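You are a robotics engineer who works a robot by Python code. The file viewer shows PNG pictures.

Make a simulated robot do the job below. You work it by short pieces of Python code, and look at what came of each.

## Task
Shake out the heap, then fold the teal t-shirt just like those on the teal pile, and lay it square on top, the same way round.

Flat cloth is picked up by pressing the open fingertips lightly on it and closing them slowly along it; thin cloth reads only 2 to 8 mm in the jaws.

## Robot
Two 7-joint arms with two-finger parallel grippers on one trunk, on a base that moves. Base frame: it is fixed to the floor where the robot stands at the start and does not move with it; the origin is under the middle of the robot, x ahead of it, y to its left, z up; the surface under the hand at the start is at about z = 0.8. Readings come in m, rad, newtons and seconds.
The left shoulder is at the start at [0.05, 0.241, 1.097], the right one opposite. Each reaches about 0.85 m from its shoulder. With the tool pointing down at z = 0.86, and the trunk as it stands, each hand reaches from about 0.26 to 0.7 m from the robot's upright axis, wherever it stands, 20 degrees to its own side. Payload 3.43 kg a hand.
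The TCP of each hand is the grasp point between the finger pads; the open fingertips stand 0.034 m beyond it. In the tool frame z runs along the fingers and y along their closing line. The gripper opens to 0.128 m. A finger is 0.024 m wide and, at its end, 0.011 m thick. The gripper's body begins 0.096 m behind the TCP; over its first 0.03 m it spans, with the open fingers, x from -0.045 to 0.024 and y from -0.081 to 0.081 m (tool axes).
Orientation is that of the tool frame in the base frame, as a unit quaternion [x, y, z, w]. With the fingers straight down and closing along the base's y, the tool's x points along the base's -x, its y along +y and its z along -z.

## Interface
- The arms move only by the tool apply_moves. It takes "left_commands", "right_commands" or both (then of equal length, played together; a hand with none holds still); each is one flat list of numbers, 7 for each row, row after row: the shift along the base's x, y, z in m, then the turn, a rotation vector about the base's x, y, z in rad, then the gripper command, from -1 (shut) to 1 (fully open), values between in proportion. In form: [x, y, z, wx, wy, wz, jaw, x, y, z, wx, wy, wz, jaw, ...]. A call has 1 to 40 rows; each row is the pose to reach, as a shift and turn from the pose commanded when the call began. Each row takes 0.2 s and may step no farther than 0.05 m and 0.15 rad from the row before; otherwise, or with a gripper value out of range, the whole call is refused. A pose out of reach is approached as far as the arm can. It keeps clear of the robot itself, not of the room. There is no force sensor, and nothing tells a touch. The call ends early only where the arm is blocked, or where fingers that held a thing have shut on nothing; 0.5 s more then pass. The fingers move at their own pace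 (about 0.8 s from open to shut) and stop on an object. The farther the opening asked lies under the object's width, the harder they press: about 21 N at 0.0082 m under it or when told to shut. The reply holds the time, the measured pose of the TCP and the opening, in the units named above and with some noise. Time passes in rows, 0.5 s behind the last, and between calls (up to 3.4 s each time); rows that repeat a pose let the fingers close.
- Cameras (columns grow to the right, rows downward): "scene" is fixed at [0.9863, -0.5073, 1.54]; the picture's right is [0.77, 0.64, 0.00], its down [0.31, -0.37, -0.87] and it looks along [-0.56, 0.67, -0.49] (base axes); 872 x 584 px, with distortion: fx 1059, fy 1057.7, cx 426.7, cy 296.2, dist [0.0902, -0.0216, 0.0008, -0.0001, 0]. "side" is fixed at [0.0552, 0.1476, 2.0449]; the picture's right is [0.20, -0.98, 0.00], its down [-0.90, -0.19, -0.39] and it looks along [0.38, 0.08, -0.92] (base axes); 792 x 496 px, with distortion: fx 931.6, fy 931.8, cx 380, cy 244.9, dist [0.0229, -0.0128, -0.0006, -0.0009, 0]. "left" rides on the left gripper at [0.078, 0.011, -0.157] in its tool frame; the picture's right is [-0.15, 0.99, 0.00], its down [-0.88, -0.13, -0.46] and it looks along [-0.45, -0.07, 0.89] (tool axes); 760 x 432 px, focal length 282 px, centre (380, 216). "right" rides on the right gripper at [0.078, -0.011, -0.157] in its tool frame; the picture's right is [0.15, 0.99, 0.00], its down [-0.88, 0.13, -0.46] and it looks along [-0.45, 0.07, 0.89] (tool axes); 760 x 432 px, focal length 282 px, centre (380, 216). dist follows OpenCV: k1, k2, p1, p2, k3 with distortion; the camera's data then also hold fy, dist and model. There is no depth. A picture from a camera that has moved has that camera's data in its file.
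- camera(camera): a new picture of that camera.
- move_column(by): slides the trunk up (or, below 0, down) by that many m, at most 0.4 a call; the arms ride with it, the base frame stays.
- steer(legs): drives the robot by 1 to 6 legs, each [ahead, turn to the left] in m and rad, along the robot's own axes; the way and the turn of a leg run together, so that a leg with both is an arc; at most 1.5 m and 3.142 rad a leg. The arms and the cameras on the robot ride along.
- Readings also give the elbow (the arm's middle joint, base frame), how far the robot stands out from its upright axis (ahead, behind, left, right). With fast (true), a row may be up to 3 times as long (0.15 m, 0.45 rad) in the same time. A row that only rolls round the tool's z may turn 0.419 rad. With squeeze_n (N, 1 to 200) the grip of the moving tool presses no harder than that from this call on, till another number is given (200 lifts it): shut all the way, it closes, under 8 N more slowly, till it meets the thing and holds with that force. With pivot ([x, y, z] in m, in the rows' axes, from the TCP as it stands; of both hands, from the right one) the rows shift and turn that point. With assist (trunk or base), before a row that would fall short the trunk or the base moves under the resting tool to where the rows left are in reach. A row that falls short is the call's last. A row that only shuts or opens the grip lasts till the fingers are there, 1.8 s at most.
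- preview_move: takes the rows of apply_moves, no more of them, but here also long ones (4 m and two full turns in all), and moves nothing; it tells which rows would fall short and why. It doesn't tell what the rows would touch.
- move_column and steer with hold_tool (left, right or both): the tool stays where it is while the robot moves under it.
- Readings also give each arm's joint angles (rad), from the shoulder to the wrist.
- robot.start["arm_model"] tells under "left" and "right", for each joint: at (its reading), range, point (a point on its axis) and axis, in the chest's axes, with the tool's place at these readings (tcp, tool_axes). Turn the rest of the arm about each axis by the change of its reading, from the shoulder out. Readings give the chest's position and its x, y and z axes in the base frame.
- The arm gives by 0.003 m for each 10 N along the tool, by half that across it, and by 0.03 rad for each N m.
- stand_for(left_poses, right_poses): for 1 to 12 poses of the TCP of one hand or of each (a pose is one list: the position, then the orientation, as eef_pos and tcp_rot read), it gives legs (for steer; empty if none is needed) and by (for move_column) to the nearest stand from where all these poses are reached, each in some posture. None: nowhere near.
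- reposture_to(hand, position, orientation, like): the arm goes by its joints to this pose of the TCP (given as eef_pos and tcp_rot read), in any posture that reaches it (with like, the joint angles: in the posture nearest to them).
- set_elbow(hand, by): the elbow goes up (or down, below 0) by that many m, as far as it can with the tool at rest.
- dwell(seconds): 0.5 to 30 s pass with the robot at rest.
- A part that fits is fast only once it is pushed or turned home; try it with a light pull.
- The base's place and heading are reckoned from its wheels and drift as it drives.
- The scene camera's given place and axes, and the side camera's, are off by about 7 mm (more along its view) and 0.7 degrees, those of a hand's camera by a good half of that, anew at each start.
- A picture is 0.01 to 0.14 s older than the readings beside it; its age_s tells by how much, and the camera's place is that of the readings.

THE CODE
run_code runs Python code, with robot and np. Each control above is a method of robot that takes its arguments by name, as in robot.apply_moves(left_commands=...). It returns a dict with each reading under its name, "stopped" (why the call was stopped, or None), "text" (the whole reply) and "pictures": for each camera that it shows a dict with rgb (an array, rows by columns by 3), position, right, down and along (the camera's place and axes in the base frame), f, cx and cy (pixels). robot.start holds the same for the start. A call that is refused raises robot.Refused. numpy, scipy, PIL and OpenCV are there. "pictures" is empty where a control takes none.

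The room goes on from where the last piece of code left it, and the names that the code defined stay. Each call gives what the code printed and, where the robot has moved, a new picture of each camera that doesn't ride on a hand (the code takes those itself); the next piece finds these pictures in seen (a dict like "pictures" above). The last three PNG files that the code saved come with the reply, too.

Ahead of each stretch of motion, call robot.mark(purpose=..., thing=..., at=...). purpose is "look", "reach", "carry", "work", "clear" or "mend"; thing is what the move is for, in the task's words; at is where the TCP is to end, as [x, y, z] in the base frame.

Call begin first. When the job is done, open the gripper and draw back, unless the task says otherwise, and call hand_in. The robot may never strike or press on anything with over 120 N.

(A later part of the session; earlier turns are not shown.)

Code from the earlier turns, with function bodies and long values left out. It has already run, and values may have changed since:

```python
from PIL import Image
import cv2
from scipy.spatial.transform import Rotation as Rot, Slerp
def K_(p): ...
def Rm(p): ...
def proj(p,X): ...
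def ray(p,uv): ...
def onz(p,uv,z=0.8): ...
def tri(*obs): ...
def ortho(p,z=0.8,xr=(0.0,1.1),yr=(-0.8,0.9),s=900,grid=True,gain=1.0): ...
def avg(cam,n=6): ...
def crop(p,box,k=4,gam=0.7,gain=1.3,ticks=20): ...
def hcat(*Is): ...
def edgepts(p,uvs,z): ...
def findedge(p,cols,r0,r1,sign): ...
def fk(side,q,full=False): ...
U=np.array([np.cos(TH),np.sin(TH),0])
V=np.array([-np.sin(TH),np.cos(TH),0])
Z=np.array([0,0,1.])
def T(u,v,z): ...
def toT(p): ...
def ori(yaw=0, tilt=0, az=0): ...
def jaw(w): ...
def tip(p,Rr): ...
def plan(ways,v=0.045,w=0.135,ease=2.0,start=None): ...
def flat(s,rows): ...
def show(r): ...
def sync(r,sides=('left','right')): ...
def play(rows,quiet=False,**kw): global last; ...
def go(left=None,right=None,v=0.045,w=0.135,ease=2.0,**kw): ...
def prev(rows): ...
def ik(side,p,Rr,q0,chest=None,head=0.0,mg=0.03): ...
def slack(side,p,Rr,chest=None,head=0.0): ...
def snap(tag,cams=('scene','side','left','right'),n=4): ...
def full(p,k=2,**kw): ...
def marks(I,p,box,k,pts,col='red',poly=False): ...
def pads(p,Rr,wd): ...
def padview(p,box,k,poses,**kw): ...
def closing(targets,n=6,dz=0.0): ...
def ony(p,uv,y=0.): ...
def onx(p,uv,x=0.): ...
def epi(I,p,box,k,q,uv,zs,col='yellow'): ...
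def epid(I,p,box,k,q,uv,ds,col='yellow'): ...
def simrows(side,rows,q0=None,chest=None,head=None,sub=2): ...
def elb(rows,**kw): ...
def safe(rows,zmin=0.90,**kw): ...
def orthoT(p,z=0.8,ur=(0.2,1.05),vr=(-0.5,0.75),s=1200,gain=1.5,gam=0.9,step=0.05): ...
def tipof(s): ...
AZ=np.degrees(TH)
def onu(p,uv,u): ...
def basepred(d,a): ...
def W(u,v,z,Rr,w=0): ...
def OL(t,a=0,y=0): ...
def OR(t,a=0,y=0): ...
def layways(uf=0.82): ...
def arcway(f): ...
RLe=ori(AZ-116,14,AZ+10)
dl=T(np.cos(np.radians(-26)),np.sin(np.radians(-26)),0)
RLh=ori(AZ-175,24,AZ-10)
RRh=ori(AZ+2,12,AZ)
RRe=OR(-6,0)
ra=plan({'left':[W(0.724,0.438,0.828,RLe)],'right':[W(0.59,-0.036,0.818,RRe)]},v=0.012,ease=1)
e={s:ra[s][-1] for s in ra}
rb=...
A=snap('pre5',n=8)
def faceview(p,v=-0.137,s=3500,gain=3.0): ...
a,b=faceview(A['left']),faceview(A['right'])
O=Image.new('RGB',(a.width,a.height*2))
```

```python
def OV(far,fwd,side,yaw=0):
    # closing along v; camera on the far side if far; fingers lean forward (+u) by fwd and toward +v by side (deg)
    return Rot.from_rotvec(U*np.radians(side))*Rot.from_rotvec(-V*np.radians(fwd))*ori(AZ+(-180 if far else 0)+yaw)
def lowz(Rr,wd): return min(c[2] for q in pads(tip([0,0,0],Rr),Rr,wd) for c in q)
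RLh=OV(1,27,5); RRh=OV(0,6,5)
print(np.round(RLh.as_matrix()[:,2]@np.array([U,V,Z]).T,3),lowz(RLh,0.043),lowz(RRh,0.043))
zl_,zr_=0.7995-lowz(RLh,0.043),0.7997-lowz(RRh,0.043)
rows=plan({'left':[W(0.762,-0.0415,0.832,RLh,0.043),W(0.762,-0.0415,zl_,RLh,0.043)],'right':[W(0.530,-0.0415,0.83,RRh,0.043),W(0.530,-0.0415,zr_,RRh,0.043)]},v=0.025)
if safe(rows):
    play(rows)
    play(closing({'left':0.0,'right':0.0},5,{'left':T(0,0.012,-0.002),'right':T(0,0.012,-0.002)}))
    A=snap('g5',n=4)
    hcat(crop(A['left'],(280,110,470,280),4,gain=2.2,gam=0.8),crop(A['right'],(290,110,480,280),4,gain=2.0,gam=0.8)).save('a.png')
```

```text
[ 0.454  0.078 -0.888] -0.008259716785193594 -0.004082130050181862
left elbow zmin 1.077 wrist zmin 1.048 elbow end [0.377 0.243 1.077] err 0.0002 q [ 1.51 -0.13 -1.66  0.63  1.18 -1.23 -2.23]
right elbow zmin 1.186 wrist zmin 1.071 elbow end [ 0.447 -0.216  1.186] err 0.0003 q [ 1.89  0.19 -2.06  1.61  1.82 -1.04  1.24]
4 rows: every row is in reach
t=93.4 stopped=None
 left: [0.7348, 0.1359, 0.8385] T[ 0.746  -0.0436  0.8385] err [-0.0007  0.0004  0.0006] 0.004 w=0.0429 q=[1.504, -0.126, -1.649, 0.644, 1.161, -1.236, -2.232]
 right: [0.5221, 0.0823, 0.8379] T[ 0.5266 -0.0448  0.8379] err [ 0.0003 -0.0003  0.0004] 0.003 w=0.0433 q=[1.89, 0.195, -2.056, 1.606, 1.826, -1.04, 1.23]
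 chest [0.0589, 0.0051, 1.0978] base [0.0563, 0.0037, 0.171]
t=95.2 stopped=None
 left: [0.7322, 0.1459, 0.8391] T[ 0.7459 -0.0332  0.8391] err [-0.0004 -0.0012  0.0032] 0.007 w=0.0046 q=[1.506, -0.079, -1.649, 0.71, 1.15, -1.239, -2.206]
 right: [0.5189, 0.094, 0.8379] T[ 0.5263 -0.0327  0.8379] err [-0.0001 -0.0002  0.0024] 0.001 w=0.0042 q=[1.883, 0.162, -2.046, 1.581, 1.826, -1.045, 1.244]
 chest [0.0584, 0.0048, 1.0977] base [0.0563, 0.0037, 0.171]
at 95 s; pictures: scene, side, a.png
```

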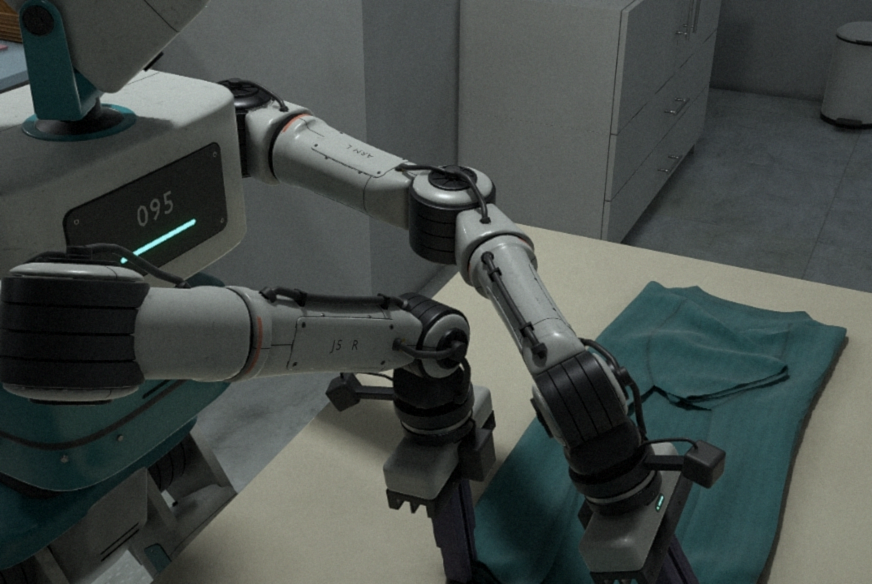

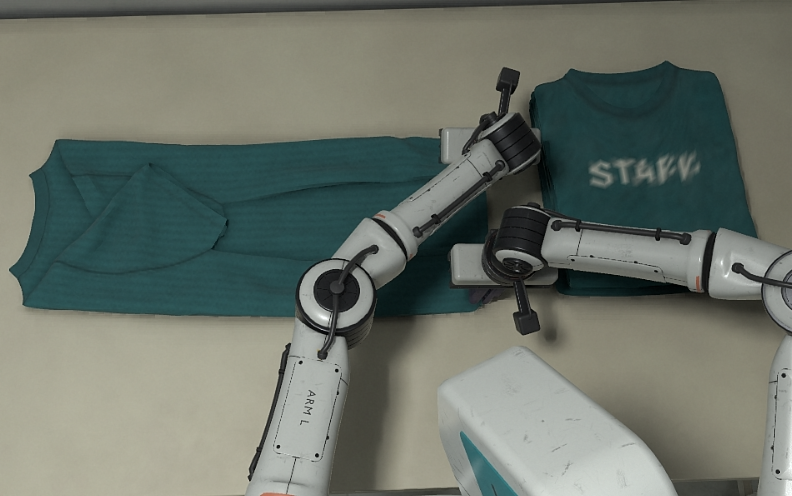

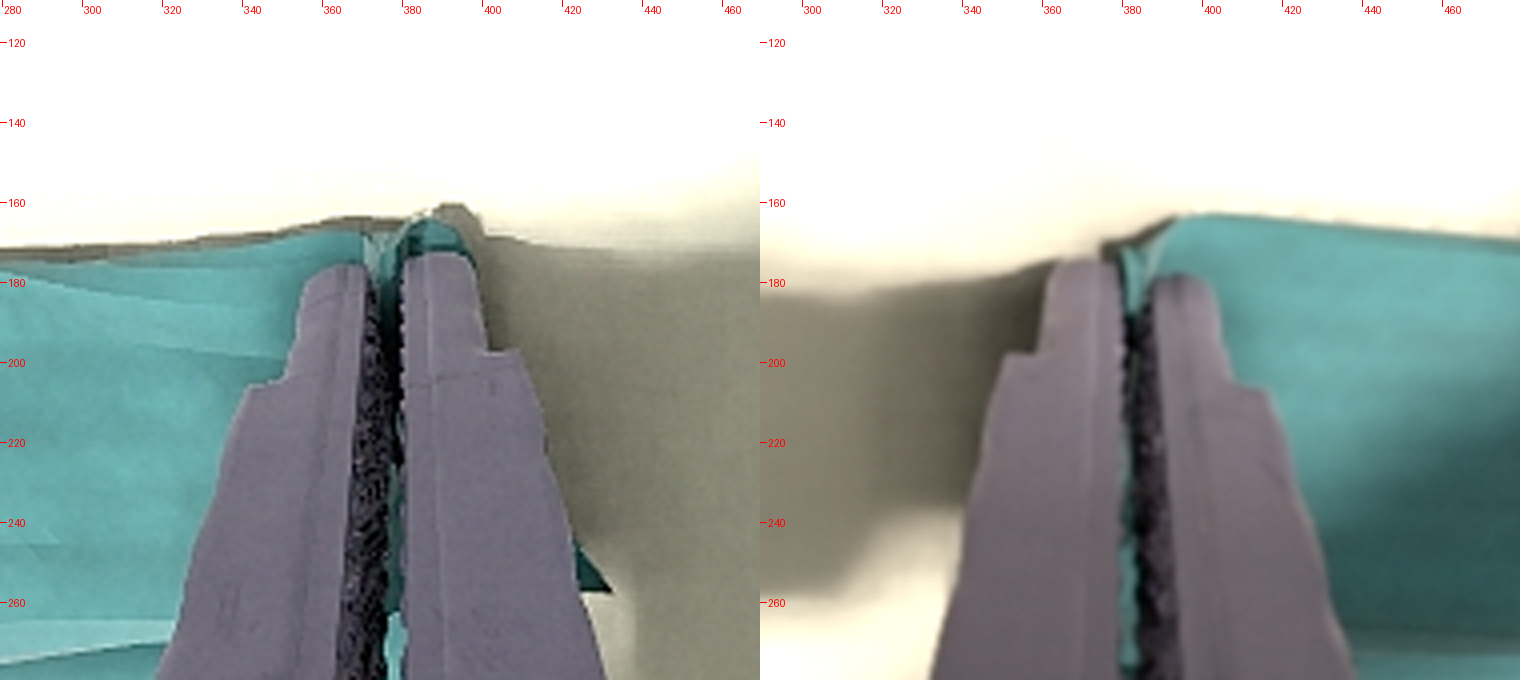

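```python
wl=[W(0.762,-0.035,0.90,OV(1,31,0)),W(0.762,-0.085,1.0,OV(1,40,-8)),W(0.762,-0.155,1.10,OV(1,48,-15))]
wr=[W(0.530,-0.035,0.90,OV(0,10,5)),W(0.530,-0.085,1.0,OV(0,16,5)),W(0.530,-0.155,1.10,OV(0,22,5))]
rows=plan({'left':wl,'right':wr},v=0.028)
if safe(rows):
    robot.mark(purpose='work',thing='fold the t-shirt across, hem to shoulders',at=[float(x) for x in wl[-1][0]])
    play(rows)
    A=snap('drag',n=5)
    orthoT(A['side'],0.808,(0.2,1.0),(-0.3,0.75),1400,gain=1.7).save('a.png')
    hcat(full(A['left'],1,gain=1.3),full(A['right'],1,gain=1.3)).save('b.png')
```

```text
left elbow zmin 1.081 wrist zmin 1.057 elbow end [0.361 0.229 1.194] err 0.0002 q [ 1.89 -0.17 -1.45  0.79  1.11 -1.24 -1.93]
right elbow zmin 1.191 wrist zmin 1.083 elbow end [ 0.356 -0.346  1.295] err 0.0002 q [ 2.41  0.59 -1.82  1.72  2.   -1.44  1.04]
13 rows: every row is in reach
t=98.1 stopped=None
 left: [0.751, 0.0314, 1.1226] T[ 0.7368 -0.1489  1.1226] err [-0.      0.0002  0.0006] 0.004 w=0.0042 q=[1.887, -0.164, -1.454, 0.801, 1.105, -1.241, -1.925]
 right: [0.54, -0.0297, 1.1312] T[ 0.5173 -0.1578  1.1312] err [ 0.     -0.0001 -0.0002] 0.005 w=0.0042 q=[2.41, 0.585, -1.82, 1.717, 2.004, -1.443, 1.042]
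 chest [0.0592, 0.0051, 1.0978] base [0.0563, 0.0037, 0.171]
at 99 s; pictures: scene, side, a.png, b.png
```

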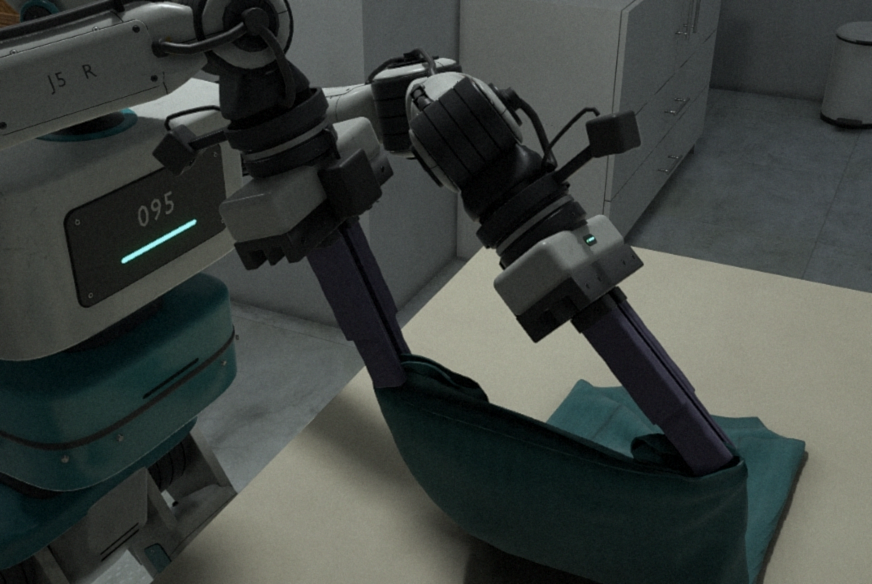

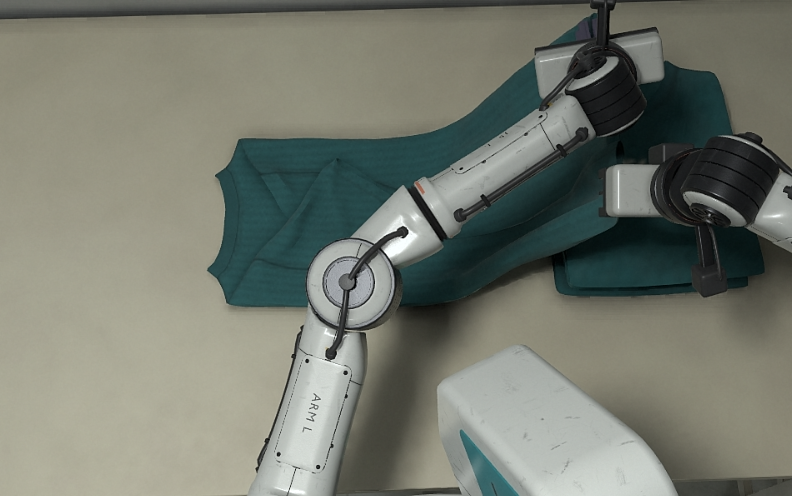

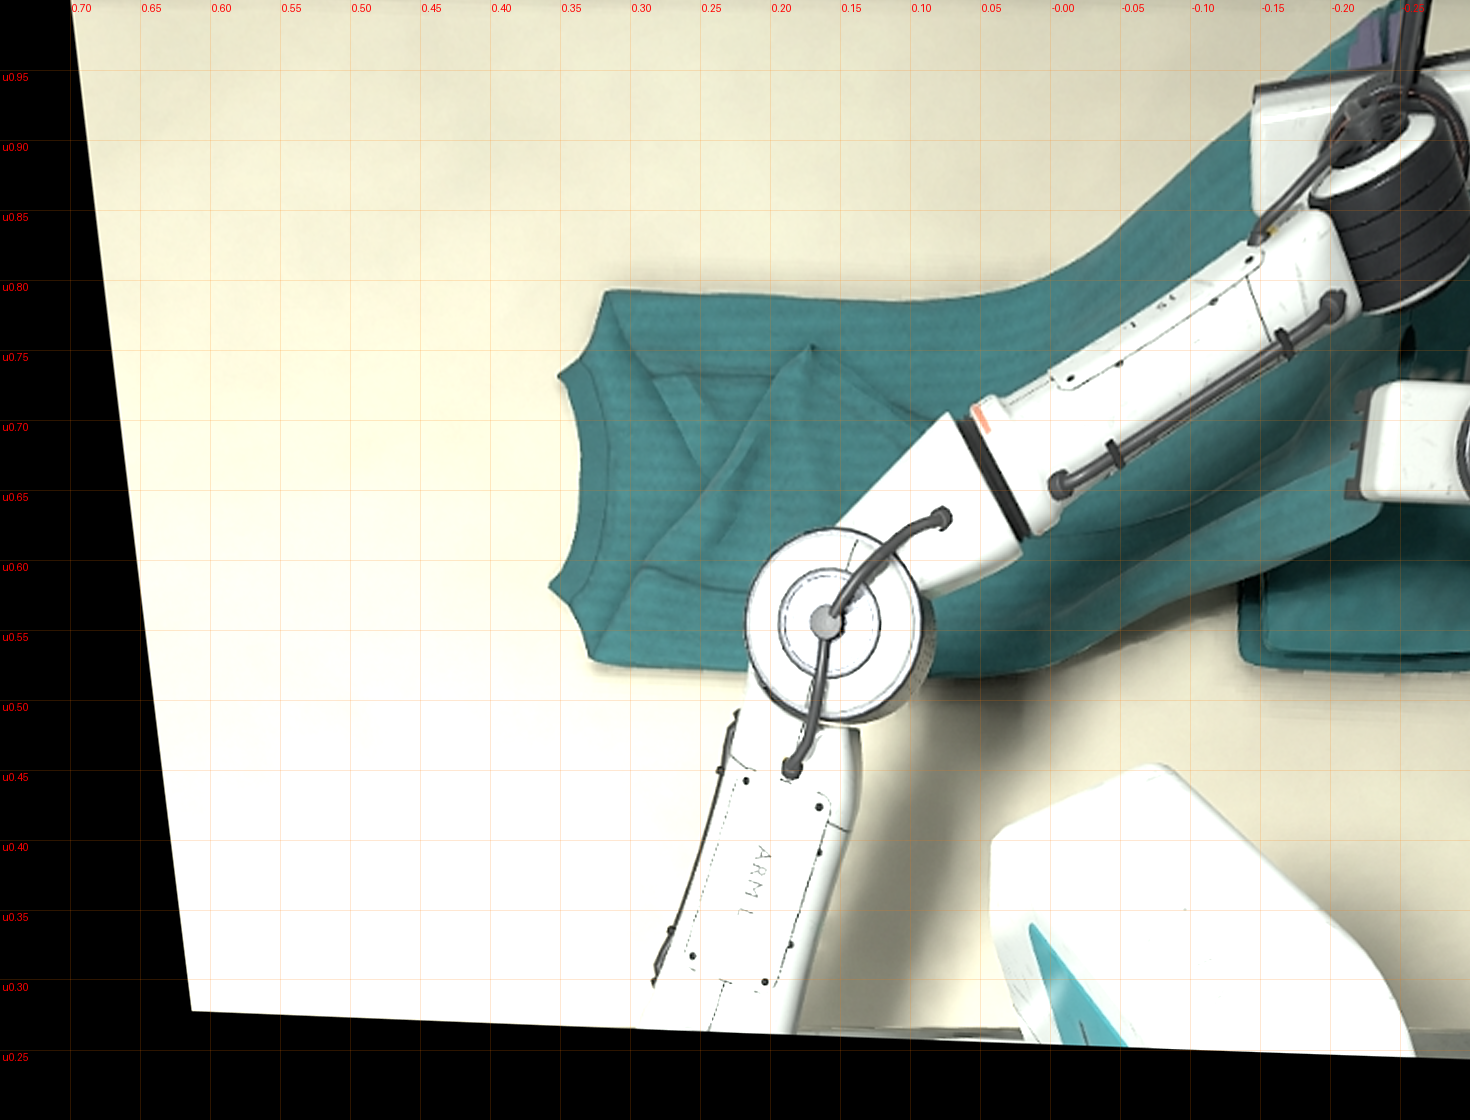

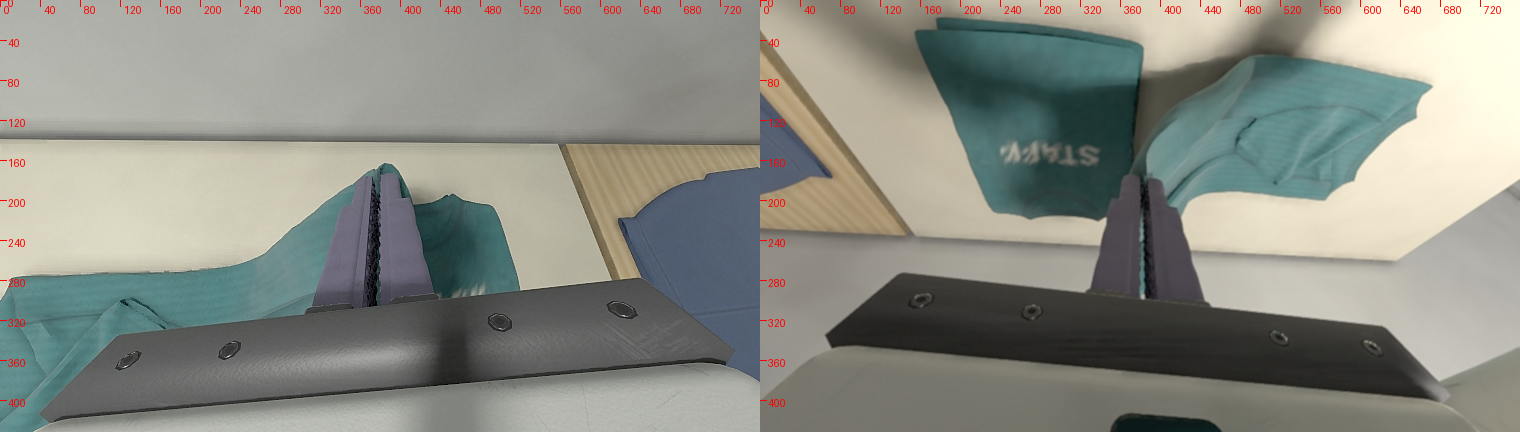

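```python
wl=[W(0.764,-0.045,1.065,OV(1,42,-10)),W(0.770,0.11,1.01,OV(1,34,-12)),W(0.775,0.225,0.90,OV(1,28,-18)),W(0.777,0.266,0.838,OV(1,27,-22))]
wr=[W(0.532,-0.043,1.065,OV(0,18,5)),W(0.538,0.117,1.01,OV(0,20,12)),W(0.543,0.236,0.90,OV(0,20,18)),W(0.545,0.279,0.836,OV(0,20,19))]
rows=plan({'left':wl,'right':wr},v=0.03)
if safe(rows):
    robot.mark(purpose='work',thing='fold the t-shirt across, hem to shoulders',at=[float(x) for x in wl[-1][0]])
    play(rows)
    A=snap('fold3',n=5)
    orthoT(A['side'],0.815,(0.35,0.95),(-0.25,0.55),1800,gain=1.7).save('a.png')
    hcat(orthoT(A['left'],0.812,(0.55,0.9),(0.05,0.45),2000,gain=1.5,step=0.02),orthoT(A['right'],0.812,(0.42,0.77),(0.05,0.45),2000,gain=1.4,step=0.02)).save('b.png')
```

```text
left elbow zmin 1.058 wrist zmin 1.061 elbow end [0.25  0.5   1.058] err 0.0002 q [ 1.37  0.82 -1.32  1.07  1.62 -1.03 -2.81]
right elbow zmin 1.071 wrist zmin 1.069 elbow end [ 0.403 -0.047  1.071] err 0.0392 q [ 1.55 -0.37 -1.65  1.11  1.25 -1.08  1.58]
19 rows: right hand would fall short: row 15, 16, 17, 18, 19 (row 15: the arm would meet the robot's body; short by 0.029 m and 0.017 rad; no clear posture reaches the last pose from here; it does with the tool turned by [0.489, 0.07, 0.175] rad about the base axes; with assist the robot looks for a place from which the rows are in reach)
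at 99 s; pictures: scene, side
```

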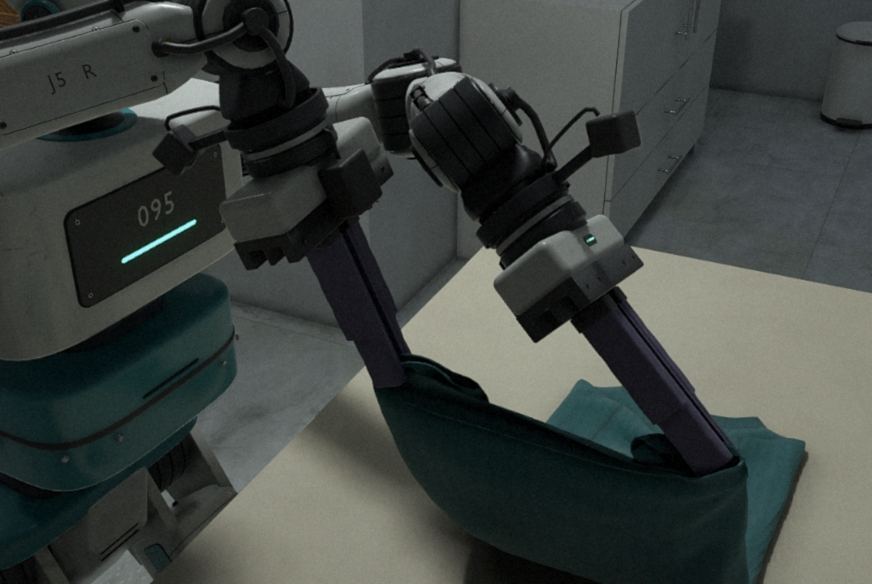

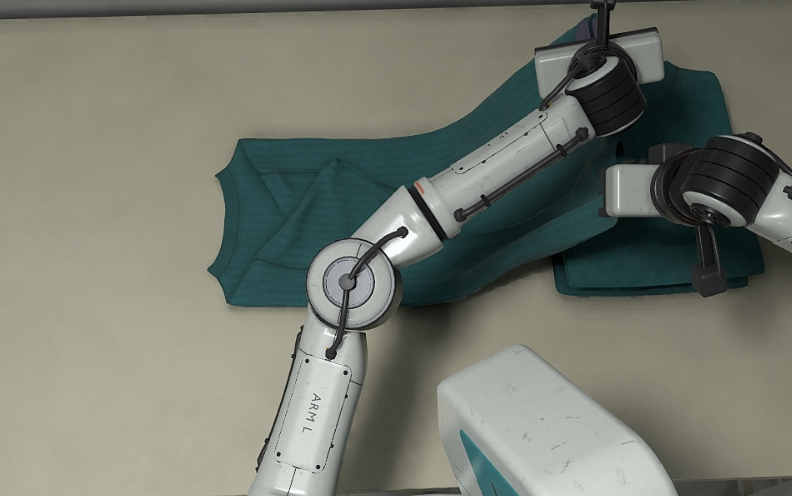

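```python
for vt in (0.23,0.255,0.28,0.31):
    out=[]
    for side in (20,27,34,41,48):
        for fwd in (0,10,20):
            wr=[W(0.532,-0.043,1.065,OV(0,18,5)),W(0.538,vt*0.42,1.01,OV(0,(18+fwd)/2,side*0.6)),W(0.545,vt,0.836,OV(0,fwd,side))]
            rr=plan({'right':wr},v=0.05)
            r=robot.preview_move(right_commands=flat('right',rr['right']))
            if 'every row is in reach' in r['text']: out.append((side,fwd))
    print(vt,out)
```

```text
0.23 []
0.255 []
0.28 []
0.31 []
at 99 s; pictures: scene, side
```

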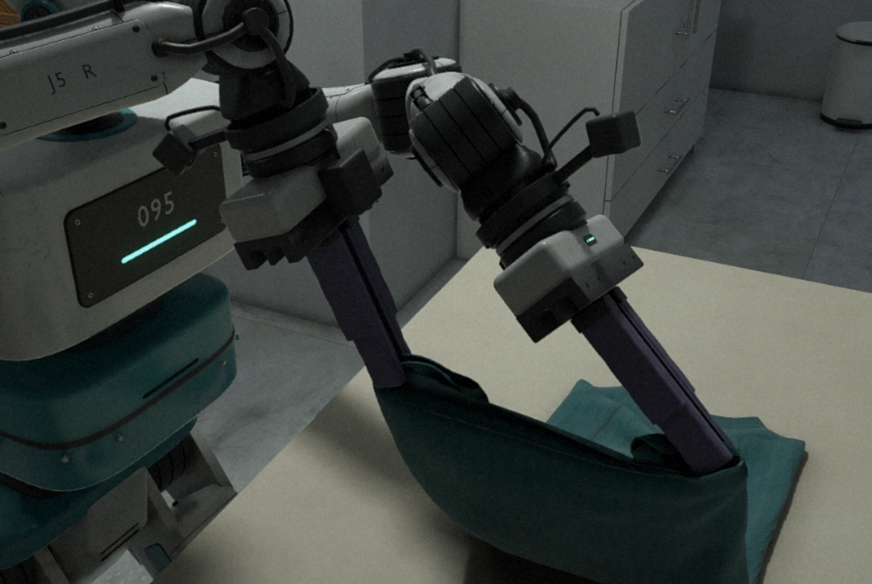

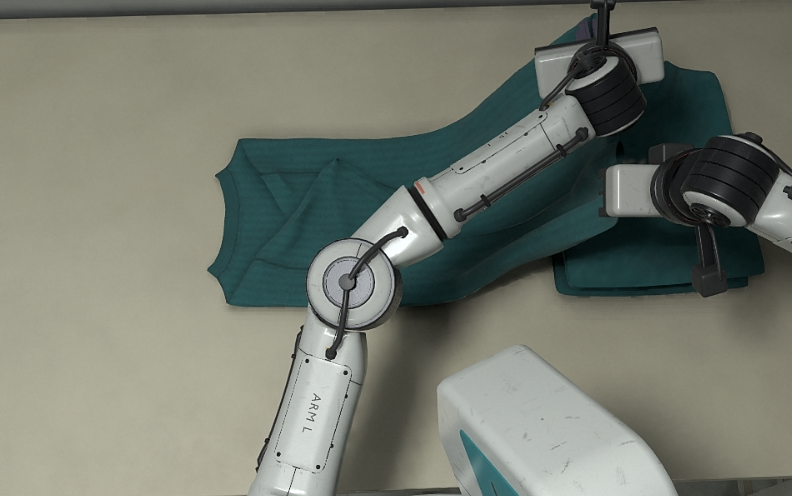

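```python
def foldways(vt,fwd,side,zt=0.836):
    wl=[W(0.764,-0.045,1.065,OV(1,42,-10)),W(0.770,vt*0.42-0.007,1.01,OV(1,34,-12)),W(0.777,vt-0.013,zt,OV(1,27,-22))]
    wr=[W(0.532,-0.043,1.065,OV(0,18,10)),W(0.538,vt*0.42,1.01,OV(0,(18+fwd)/2,side*0.7)),W(0.545,vt,zt,OV(0,fwd,side))]
    return {'left':wl,'right':wr}
for vt in (0.23,0.255,0.28,0.31):
    out=[]
    for side in (20,27,34,41,48):
        for fwd in (0,10,20):
            rr=plan(foldways(vt,fwd,side),v=0.05)
            r=robot.preview_move(right_commands=flat('right',rr['right']),left_commands=flat('left',rr['left']))
            if 'every row is in reach' in r['text']: out.append((side,fwd))
    print(vt,out,r['text'][:200])
```

```text
0.23 [(27, 10), (27, 20), (34, 0), (34, 10), (34, 20), (41, 0), (41, 10), (41, 20), (48, 0), (48, 10), (48, 20)] every row is in reach
0.255 [(34, 10), (34, 20), (41, 0), (41, 10), (41, 20), (48, 0), (48, 10), (48, 20)] every row is in reach
0.28 [(41, 10), (41, 20), (48, 0), (48, 10), (48, 20)] every row is in reach
0.31 [(48, 10), (48, 20)] every row is in reach
at 99 s; pictures: scene, side
```

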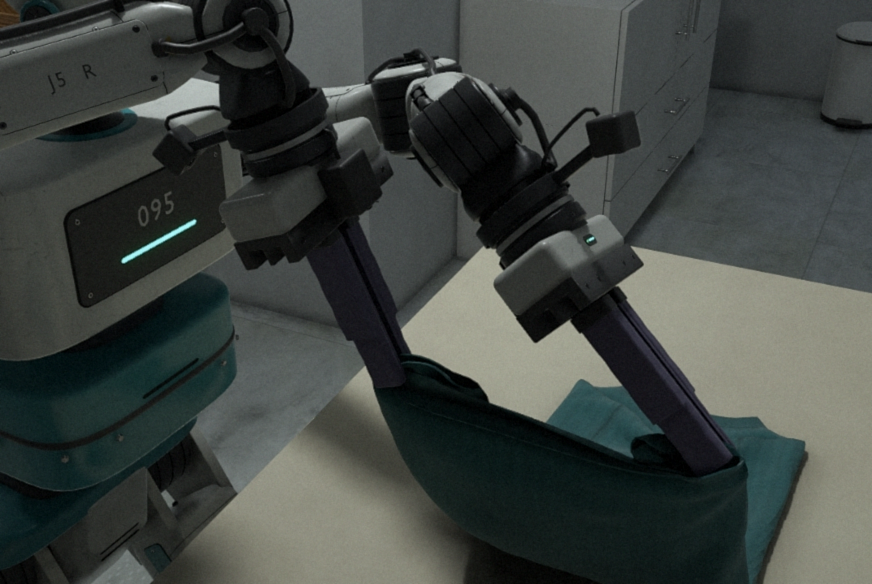

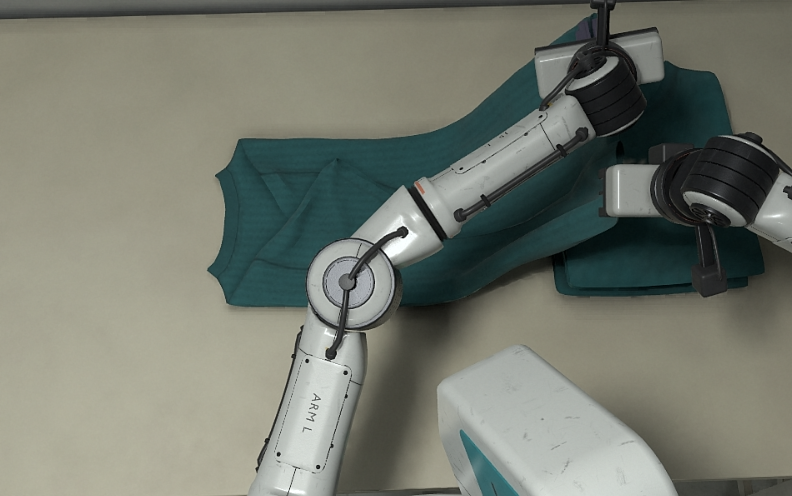

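```python
wl0=[W(0.762,-0.195,1.10,OV(1,50,-24))]; wr0=[W(0.530,-0.195,1.10,OV(0,22,5))]
r0=plan({'left':wl0,'right':wr0},v=0.025)
wl=[W(0.764,-0.075,1.075,OV(1,42,-12)),W(0.770,0.075,1.01,OV(1,34,-12)),W(0.775,0.187,0.90,OV(1,29,-18)),W(0.776,0.226,0.838,OV(1,27,-22))]
wr=[W(0.532,-0.073,1.075,OV(0,18,10)),W(0.538,0.082,1.01,OV(0,14,20)),W(0.543,0.198,0.90,OV(0,12,29)),W(0.544,0.239,0.838,OV(0,11,33))]
r1=plan({'left':wl,'right':wr},v=0.03,start={s:r0[s][-1] for s in r0})
rows={s:r0[s]+r1[s] for s in r0}
if safe(rows):
    robot.mark(purpose='work',thing='fold the t-shirt across, hem to shoulders',at=[float(x) for x in wl[-1][0]])
    play(rows)
    A=snap('fold3',n=5)
    orthoT(A['side'],0.815,(0.35,0.95),(-0.25,0.55),1800,gain=1.7).save('a.png')
    hcat(orthoT(A['left'],0.812,(0.55,0.9),(0.05,0.45),2000,gain=1.5,step=0.02),orthoT(A['right'],0.812,(0.42,0.77),(0.05,0.45),2000,gain=1.4,step=0.02)).save('b.png')
```

```text
left elbow zmin 1.057 wrist zmin 1.061 elbow end [0.26  0.492 1.057] err 0.0003 q [ 1.37  0.78 -1.34  1.13  1.56 -1.02 -2.69]
right elbow zmin 1.143 wrist zmin 1.061 elbow end [ 0.42  -0.077  1.143] err 0.0002 q [ 1.75 -0.26 -1.94  1.16  1.87 -0.67  1.35]
22 rows: every row is in reach
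t=103.5 stopped=None
 left: [0.6818, 0.4125, 0.8667] T[0.7606 0.2377 0.8667] err [-0.      0.0003  0.0006] 0.008 w=0.0038 q=[1.372, 0.782, -1.33, 1.134, 1.55, -1.018, -2.691]
 right: [0.4685, 0.3425, 0.8656] T[0.5368 0.2207 0.8656] err [-0.0007 -0.0003 -0.0004] 0.008 w=0.0042 q=[1.752, -0.265, -1.941, 1.164, 1.859, -0.668, 1.363]
 chest [0.0591, 0.0049, 1.0975] base [0.0563, 0.0037, 0.171]
at 104 s; pictures: scene, side, a.png, b.png
```

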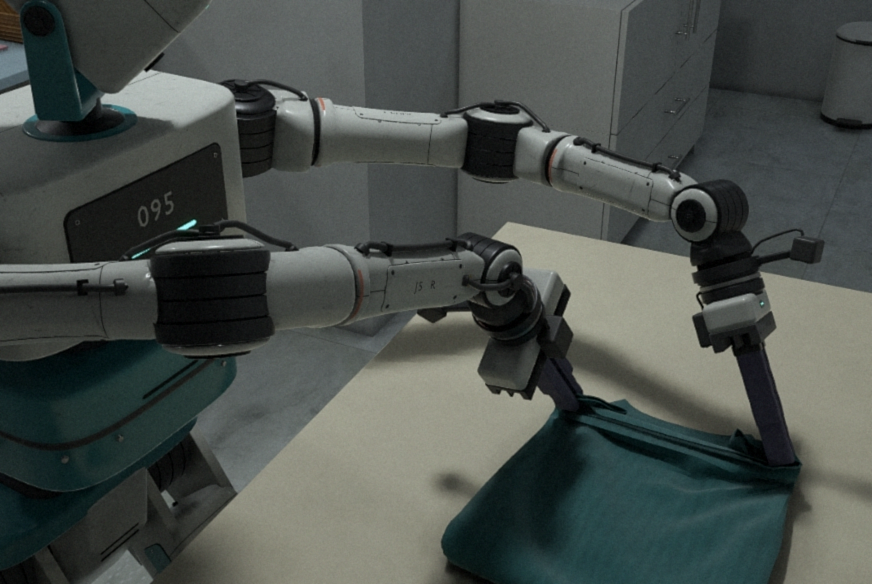

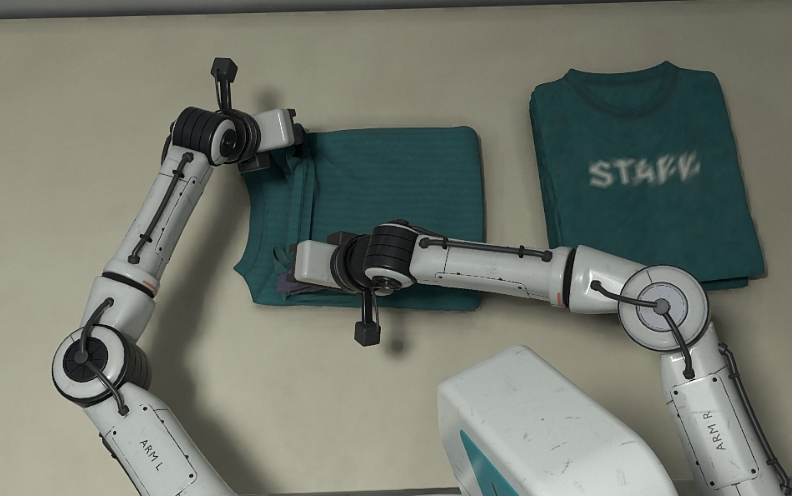

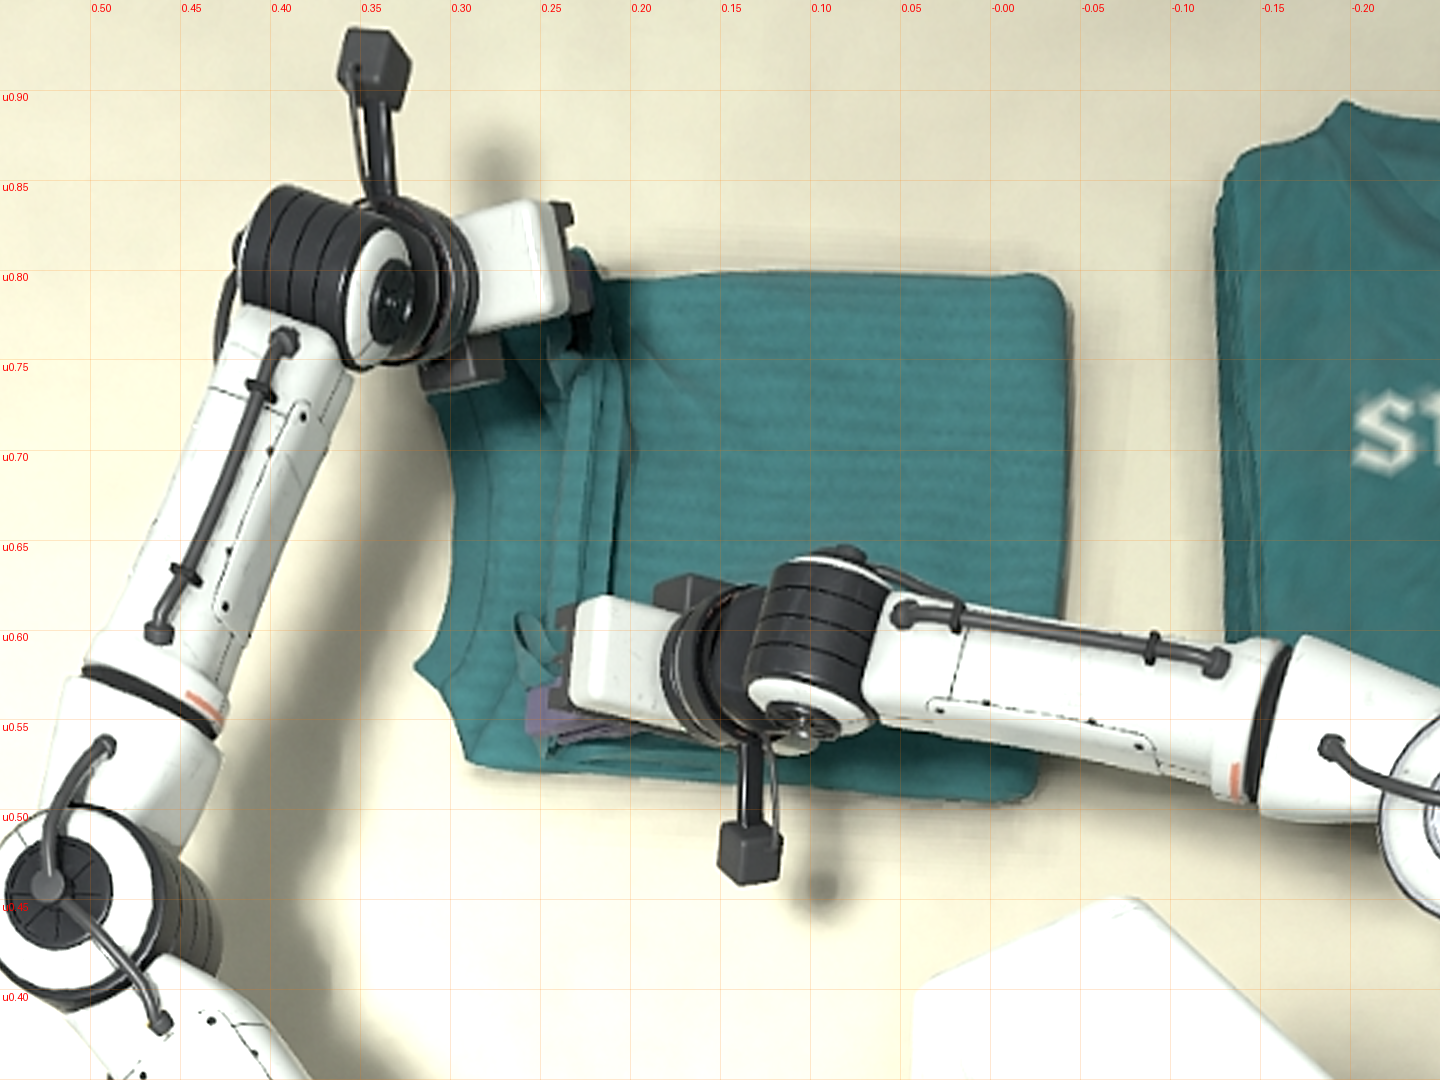

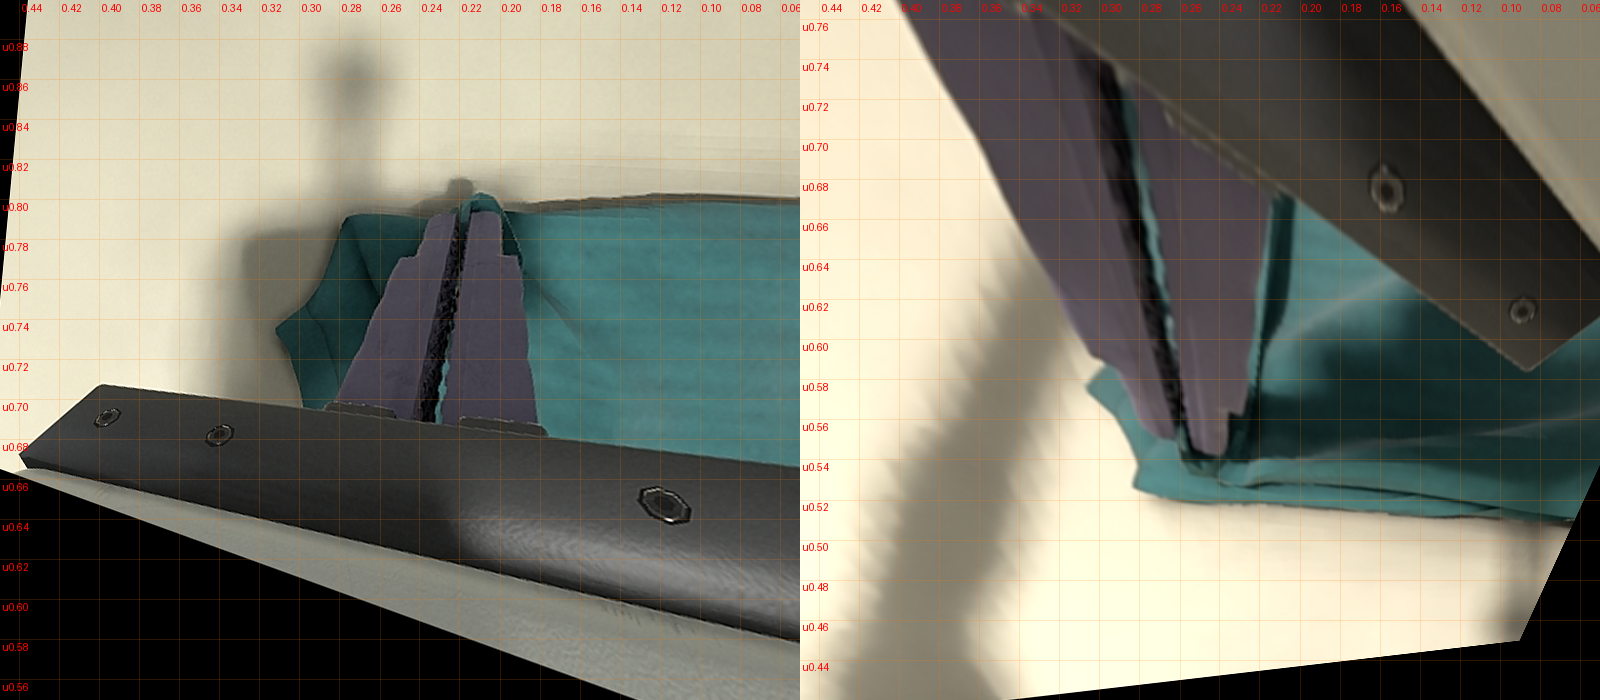

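```python
hcat(crop(A['side'],(225,110,365,320),5,gain=2.2,gam=1),crop(A['scene'],(530,360,820,520),3,gain=3.0,gam=0.9)).save('a.png')
```

```text
at 104 s; pictures: a.png
```

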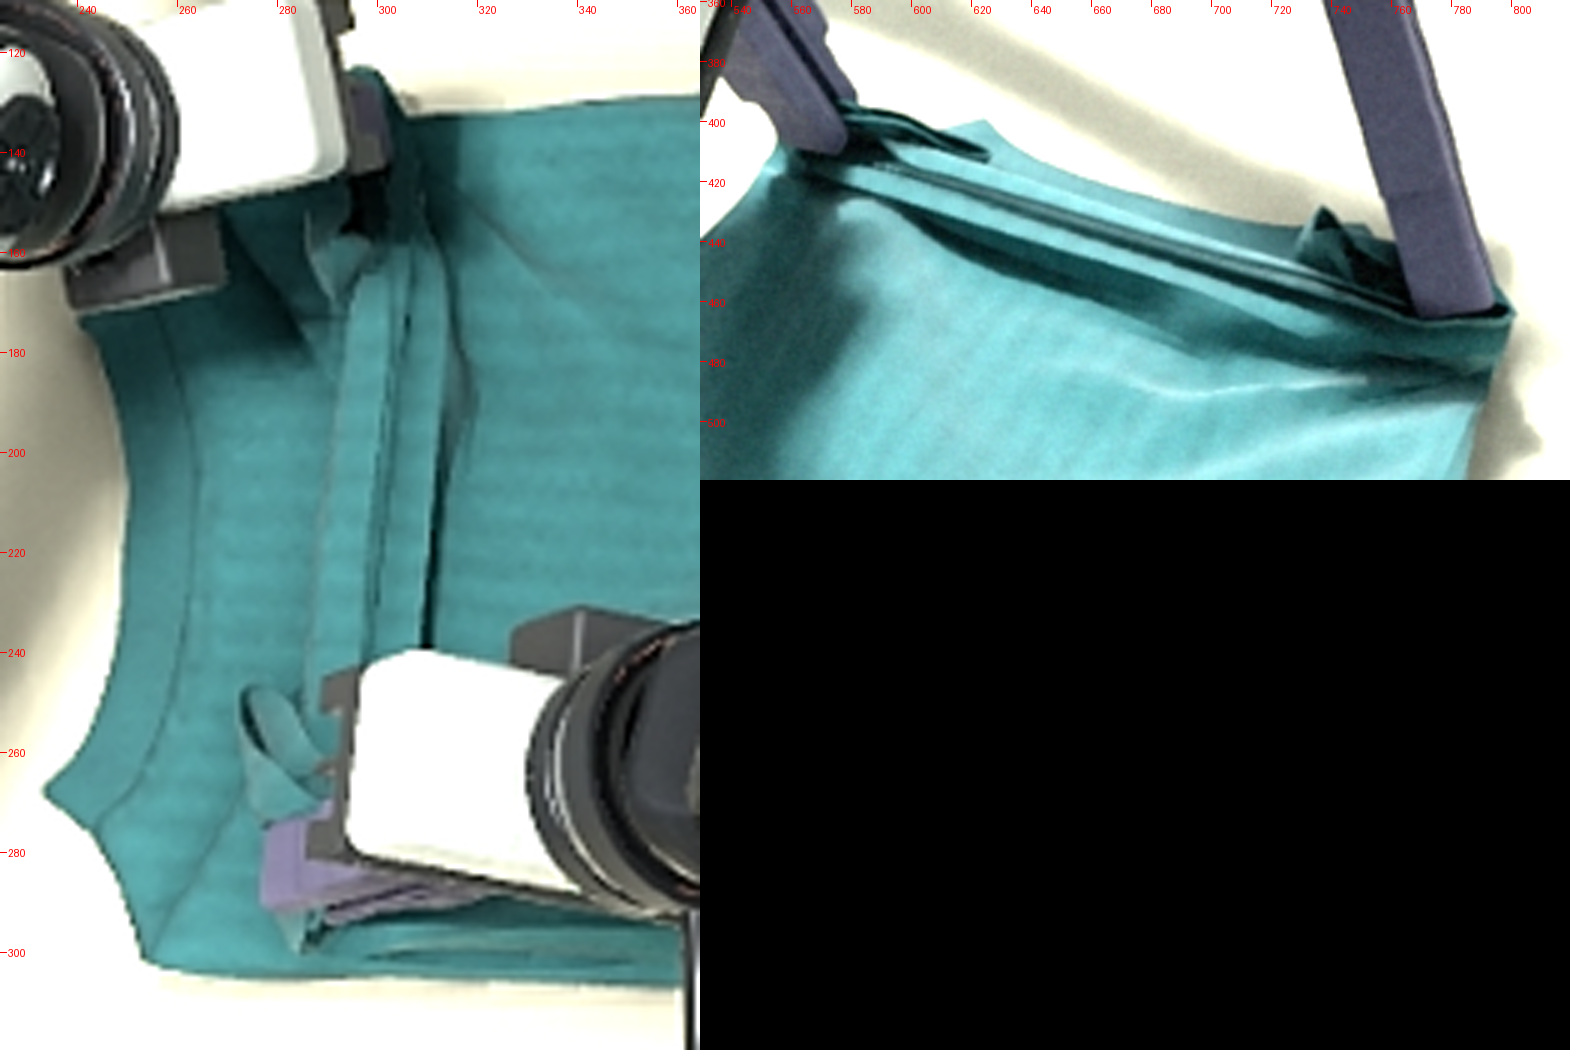

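```python
ra=plan({'left':[W(0.775,0.238,0.832,OV(1,27,-24))],'right':[W(0.543,0.243,0.836,OV(0,11,35))]},v=0.012,ease=1)
e={s:ra[s][-1] for s in ra}
for k,wd in enumerate((0.012,0.022,0.032,0.04)):
    ra['left'].append([e['left'][0]+V*(wd*0.6)+Z*0.002*k,e['left'][1],wd])
    ra['right'].append(W(0.543,0.243+wd*0.6,0.838+0.003*k,OV(0,11,36+1.7*k),wd))
rb=plan({'left':[W(0.77,0.275,0.875,OV(1,28,-20),0.045),W(0.765,0.12,0.915,OV(1,28,-8),0.05),W(0.762,-0.028,0.885,OV(1,27,4),0.05)],
         'right':[W(0.54,0.262,0.88,OV(0,11,42),0.045),W(0.535,0.12,0.915,OV(0,8,22),0.05),W(0.53,-0.02,0.885,OV(0,6,6),0.05)]},start={s:ra[s][-1] for s in ra})
if safe({s:ra[s]+rb[s] for s in ra}):
    play(ra)
    robot.mark(purpose='reach',thing='corners of the folded t-shirt',at=[float(x) for x in T(0.762,-0.028,0.84)])
    play(rb)
    A=snap('pre6',n=5)
    orthoT(A['side'],0.815,(0.35,0.95),(-0.25,0.55),1800,gain=1.7).save('a.png')
    hcat(orthoT(A['left'],0.812,(0.6,0.9),(-0.2,0.2),2000,gain=1.5,step=0.02),orthoT(A['right'],0.812,(0.42,0.72),(-0.2,0.2),2000,gain=1.4,step=0.02)).save('b.png')
```

```text
left elbow zmin 1.051 wrist zmin 1.052 elbow end [0.377 0.269 1.113] err 0.0003 q [ 1.62 -0.05 -1.56  0.75  1.19 -1.36 -2.25]
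right elbow zmin 1.128 wrist zmin 1.047 elbow end [ 0.432 -0.211  1.225] err 0.0003 q [ 2.02  0.17 -1.97  1.56  1.98 -1.16  1.19]
16 rows: every row is in reach
t=105.3 stopped=None
 left: [0.6715, 0.4481, 0.8655] T[0.7591 0.2747 0.8655] err [-0.0005  0.0003 -0.0002] 0.005 w=0.0403 q=[1.361, 0.836, -1.321, 1.077, 1.663, -1.014, -2.824]
 right: [0.4621, 0.366, 0.872] T[0.5362 0.245  0.872 ] err [-0.0003 -0.0001 -0.0002] 0.005 w=0.0395 q=[1.695, -0.248, -1.911, 1.171, 1.824, -0.541, 1.368]
 chest [0.0591, 0.0051, 1.0967] base [0.0563, 0.0037, 0.171]
t=107.8 stopped=None
 left: [0.7311, 0.1492, 0.915] T[ 0.7456 -0.0298  0.915 ] err [-0.001   0.0001 -0.0002] 0.008 w=0.0502 q=[1.625, -0.049, -1.58, 0.75, 1.21, -1.356, -2.257]
 right: [0.5165, 0.1025, 0.9185] T[ 0.526  -0.0238  0.9185] err [-0.0003 -0.0004 -0.0001] 0.001 w=0.0505 q=[2.019, 0.175, -1.962, 1.56, 1.976, -1.162, 1.187]
 chest [0.0591, 0.0052, 1.0976] base [0.0563, 0.0037, 0.171]
at 108 s; pictures: scene, side, a.png, b.png
```

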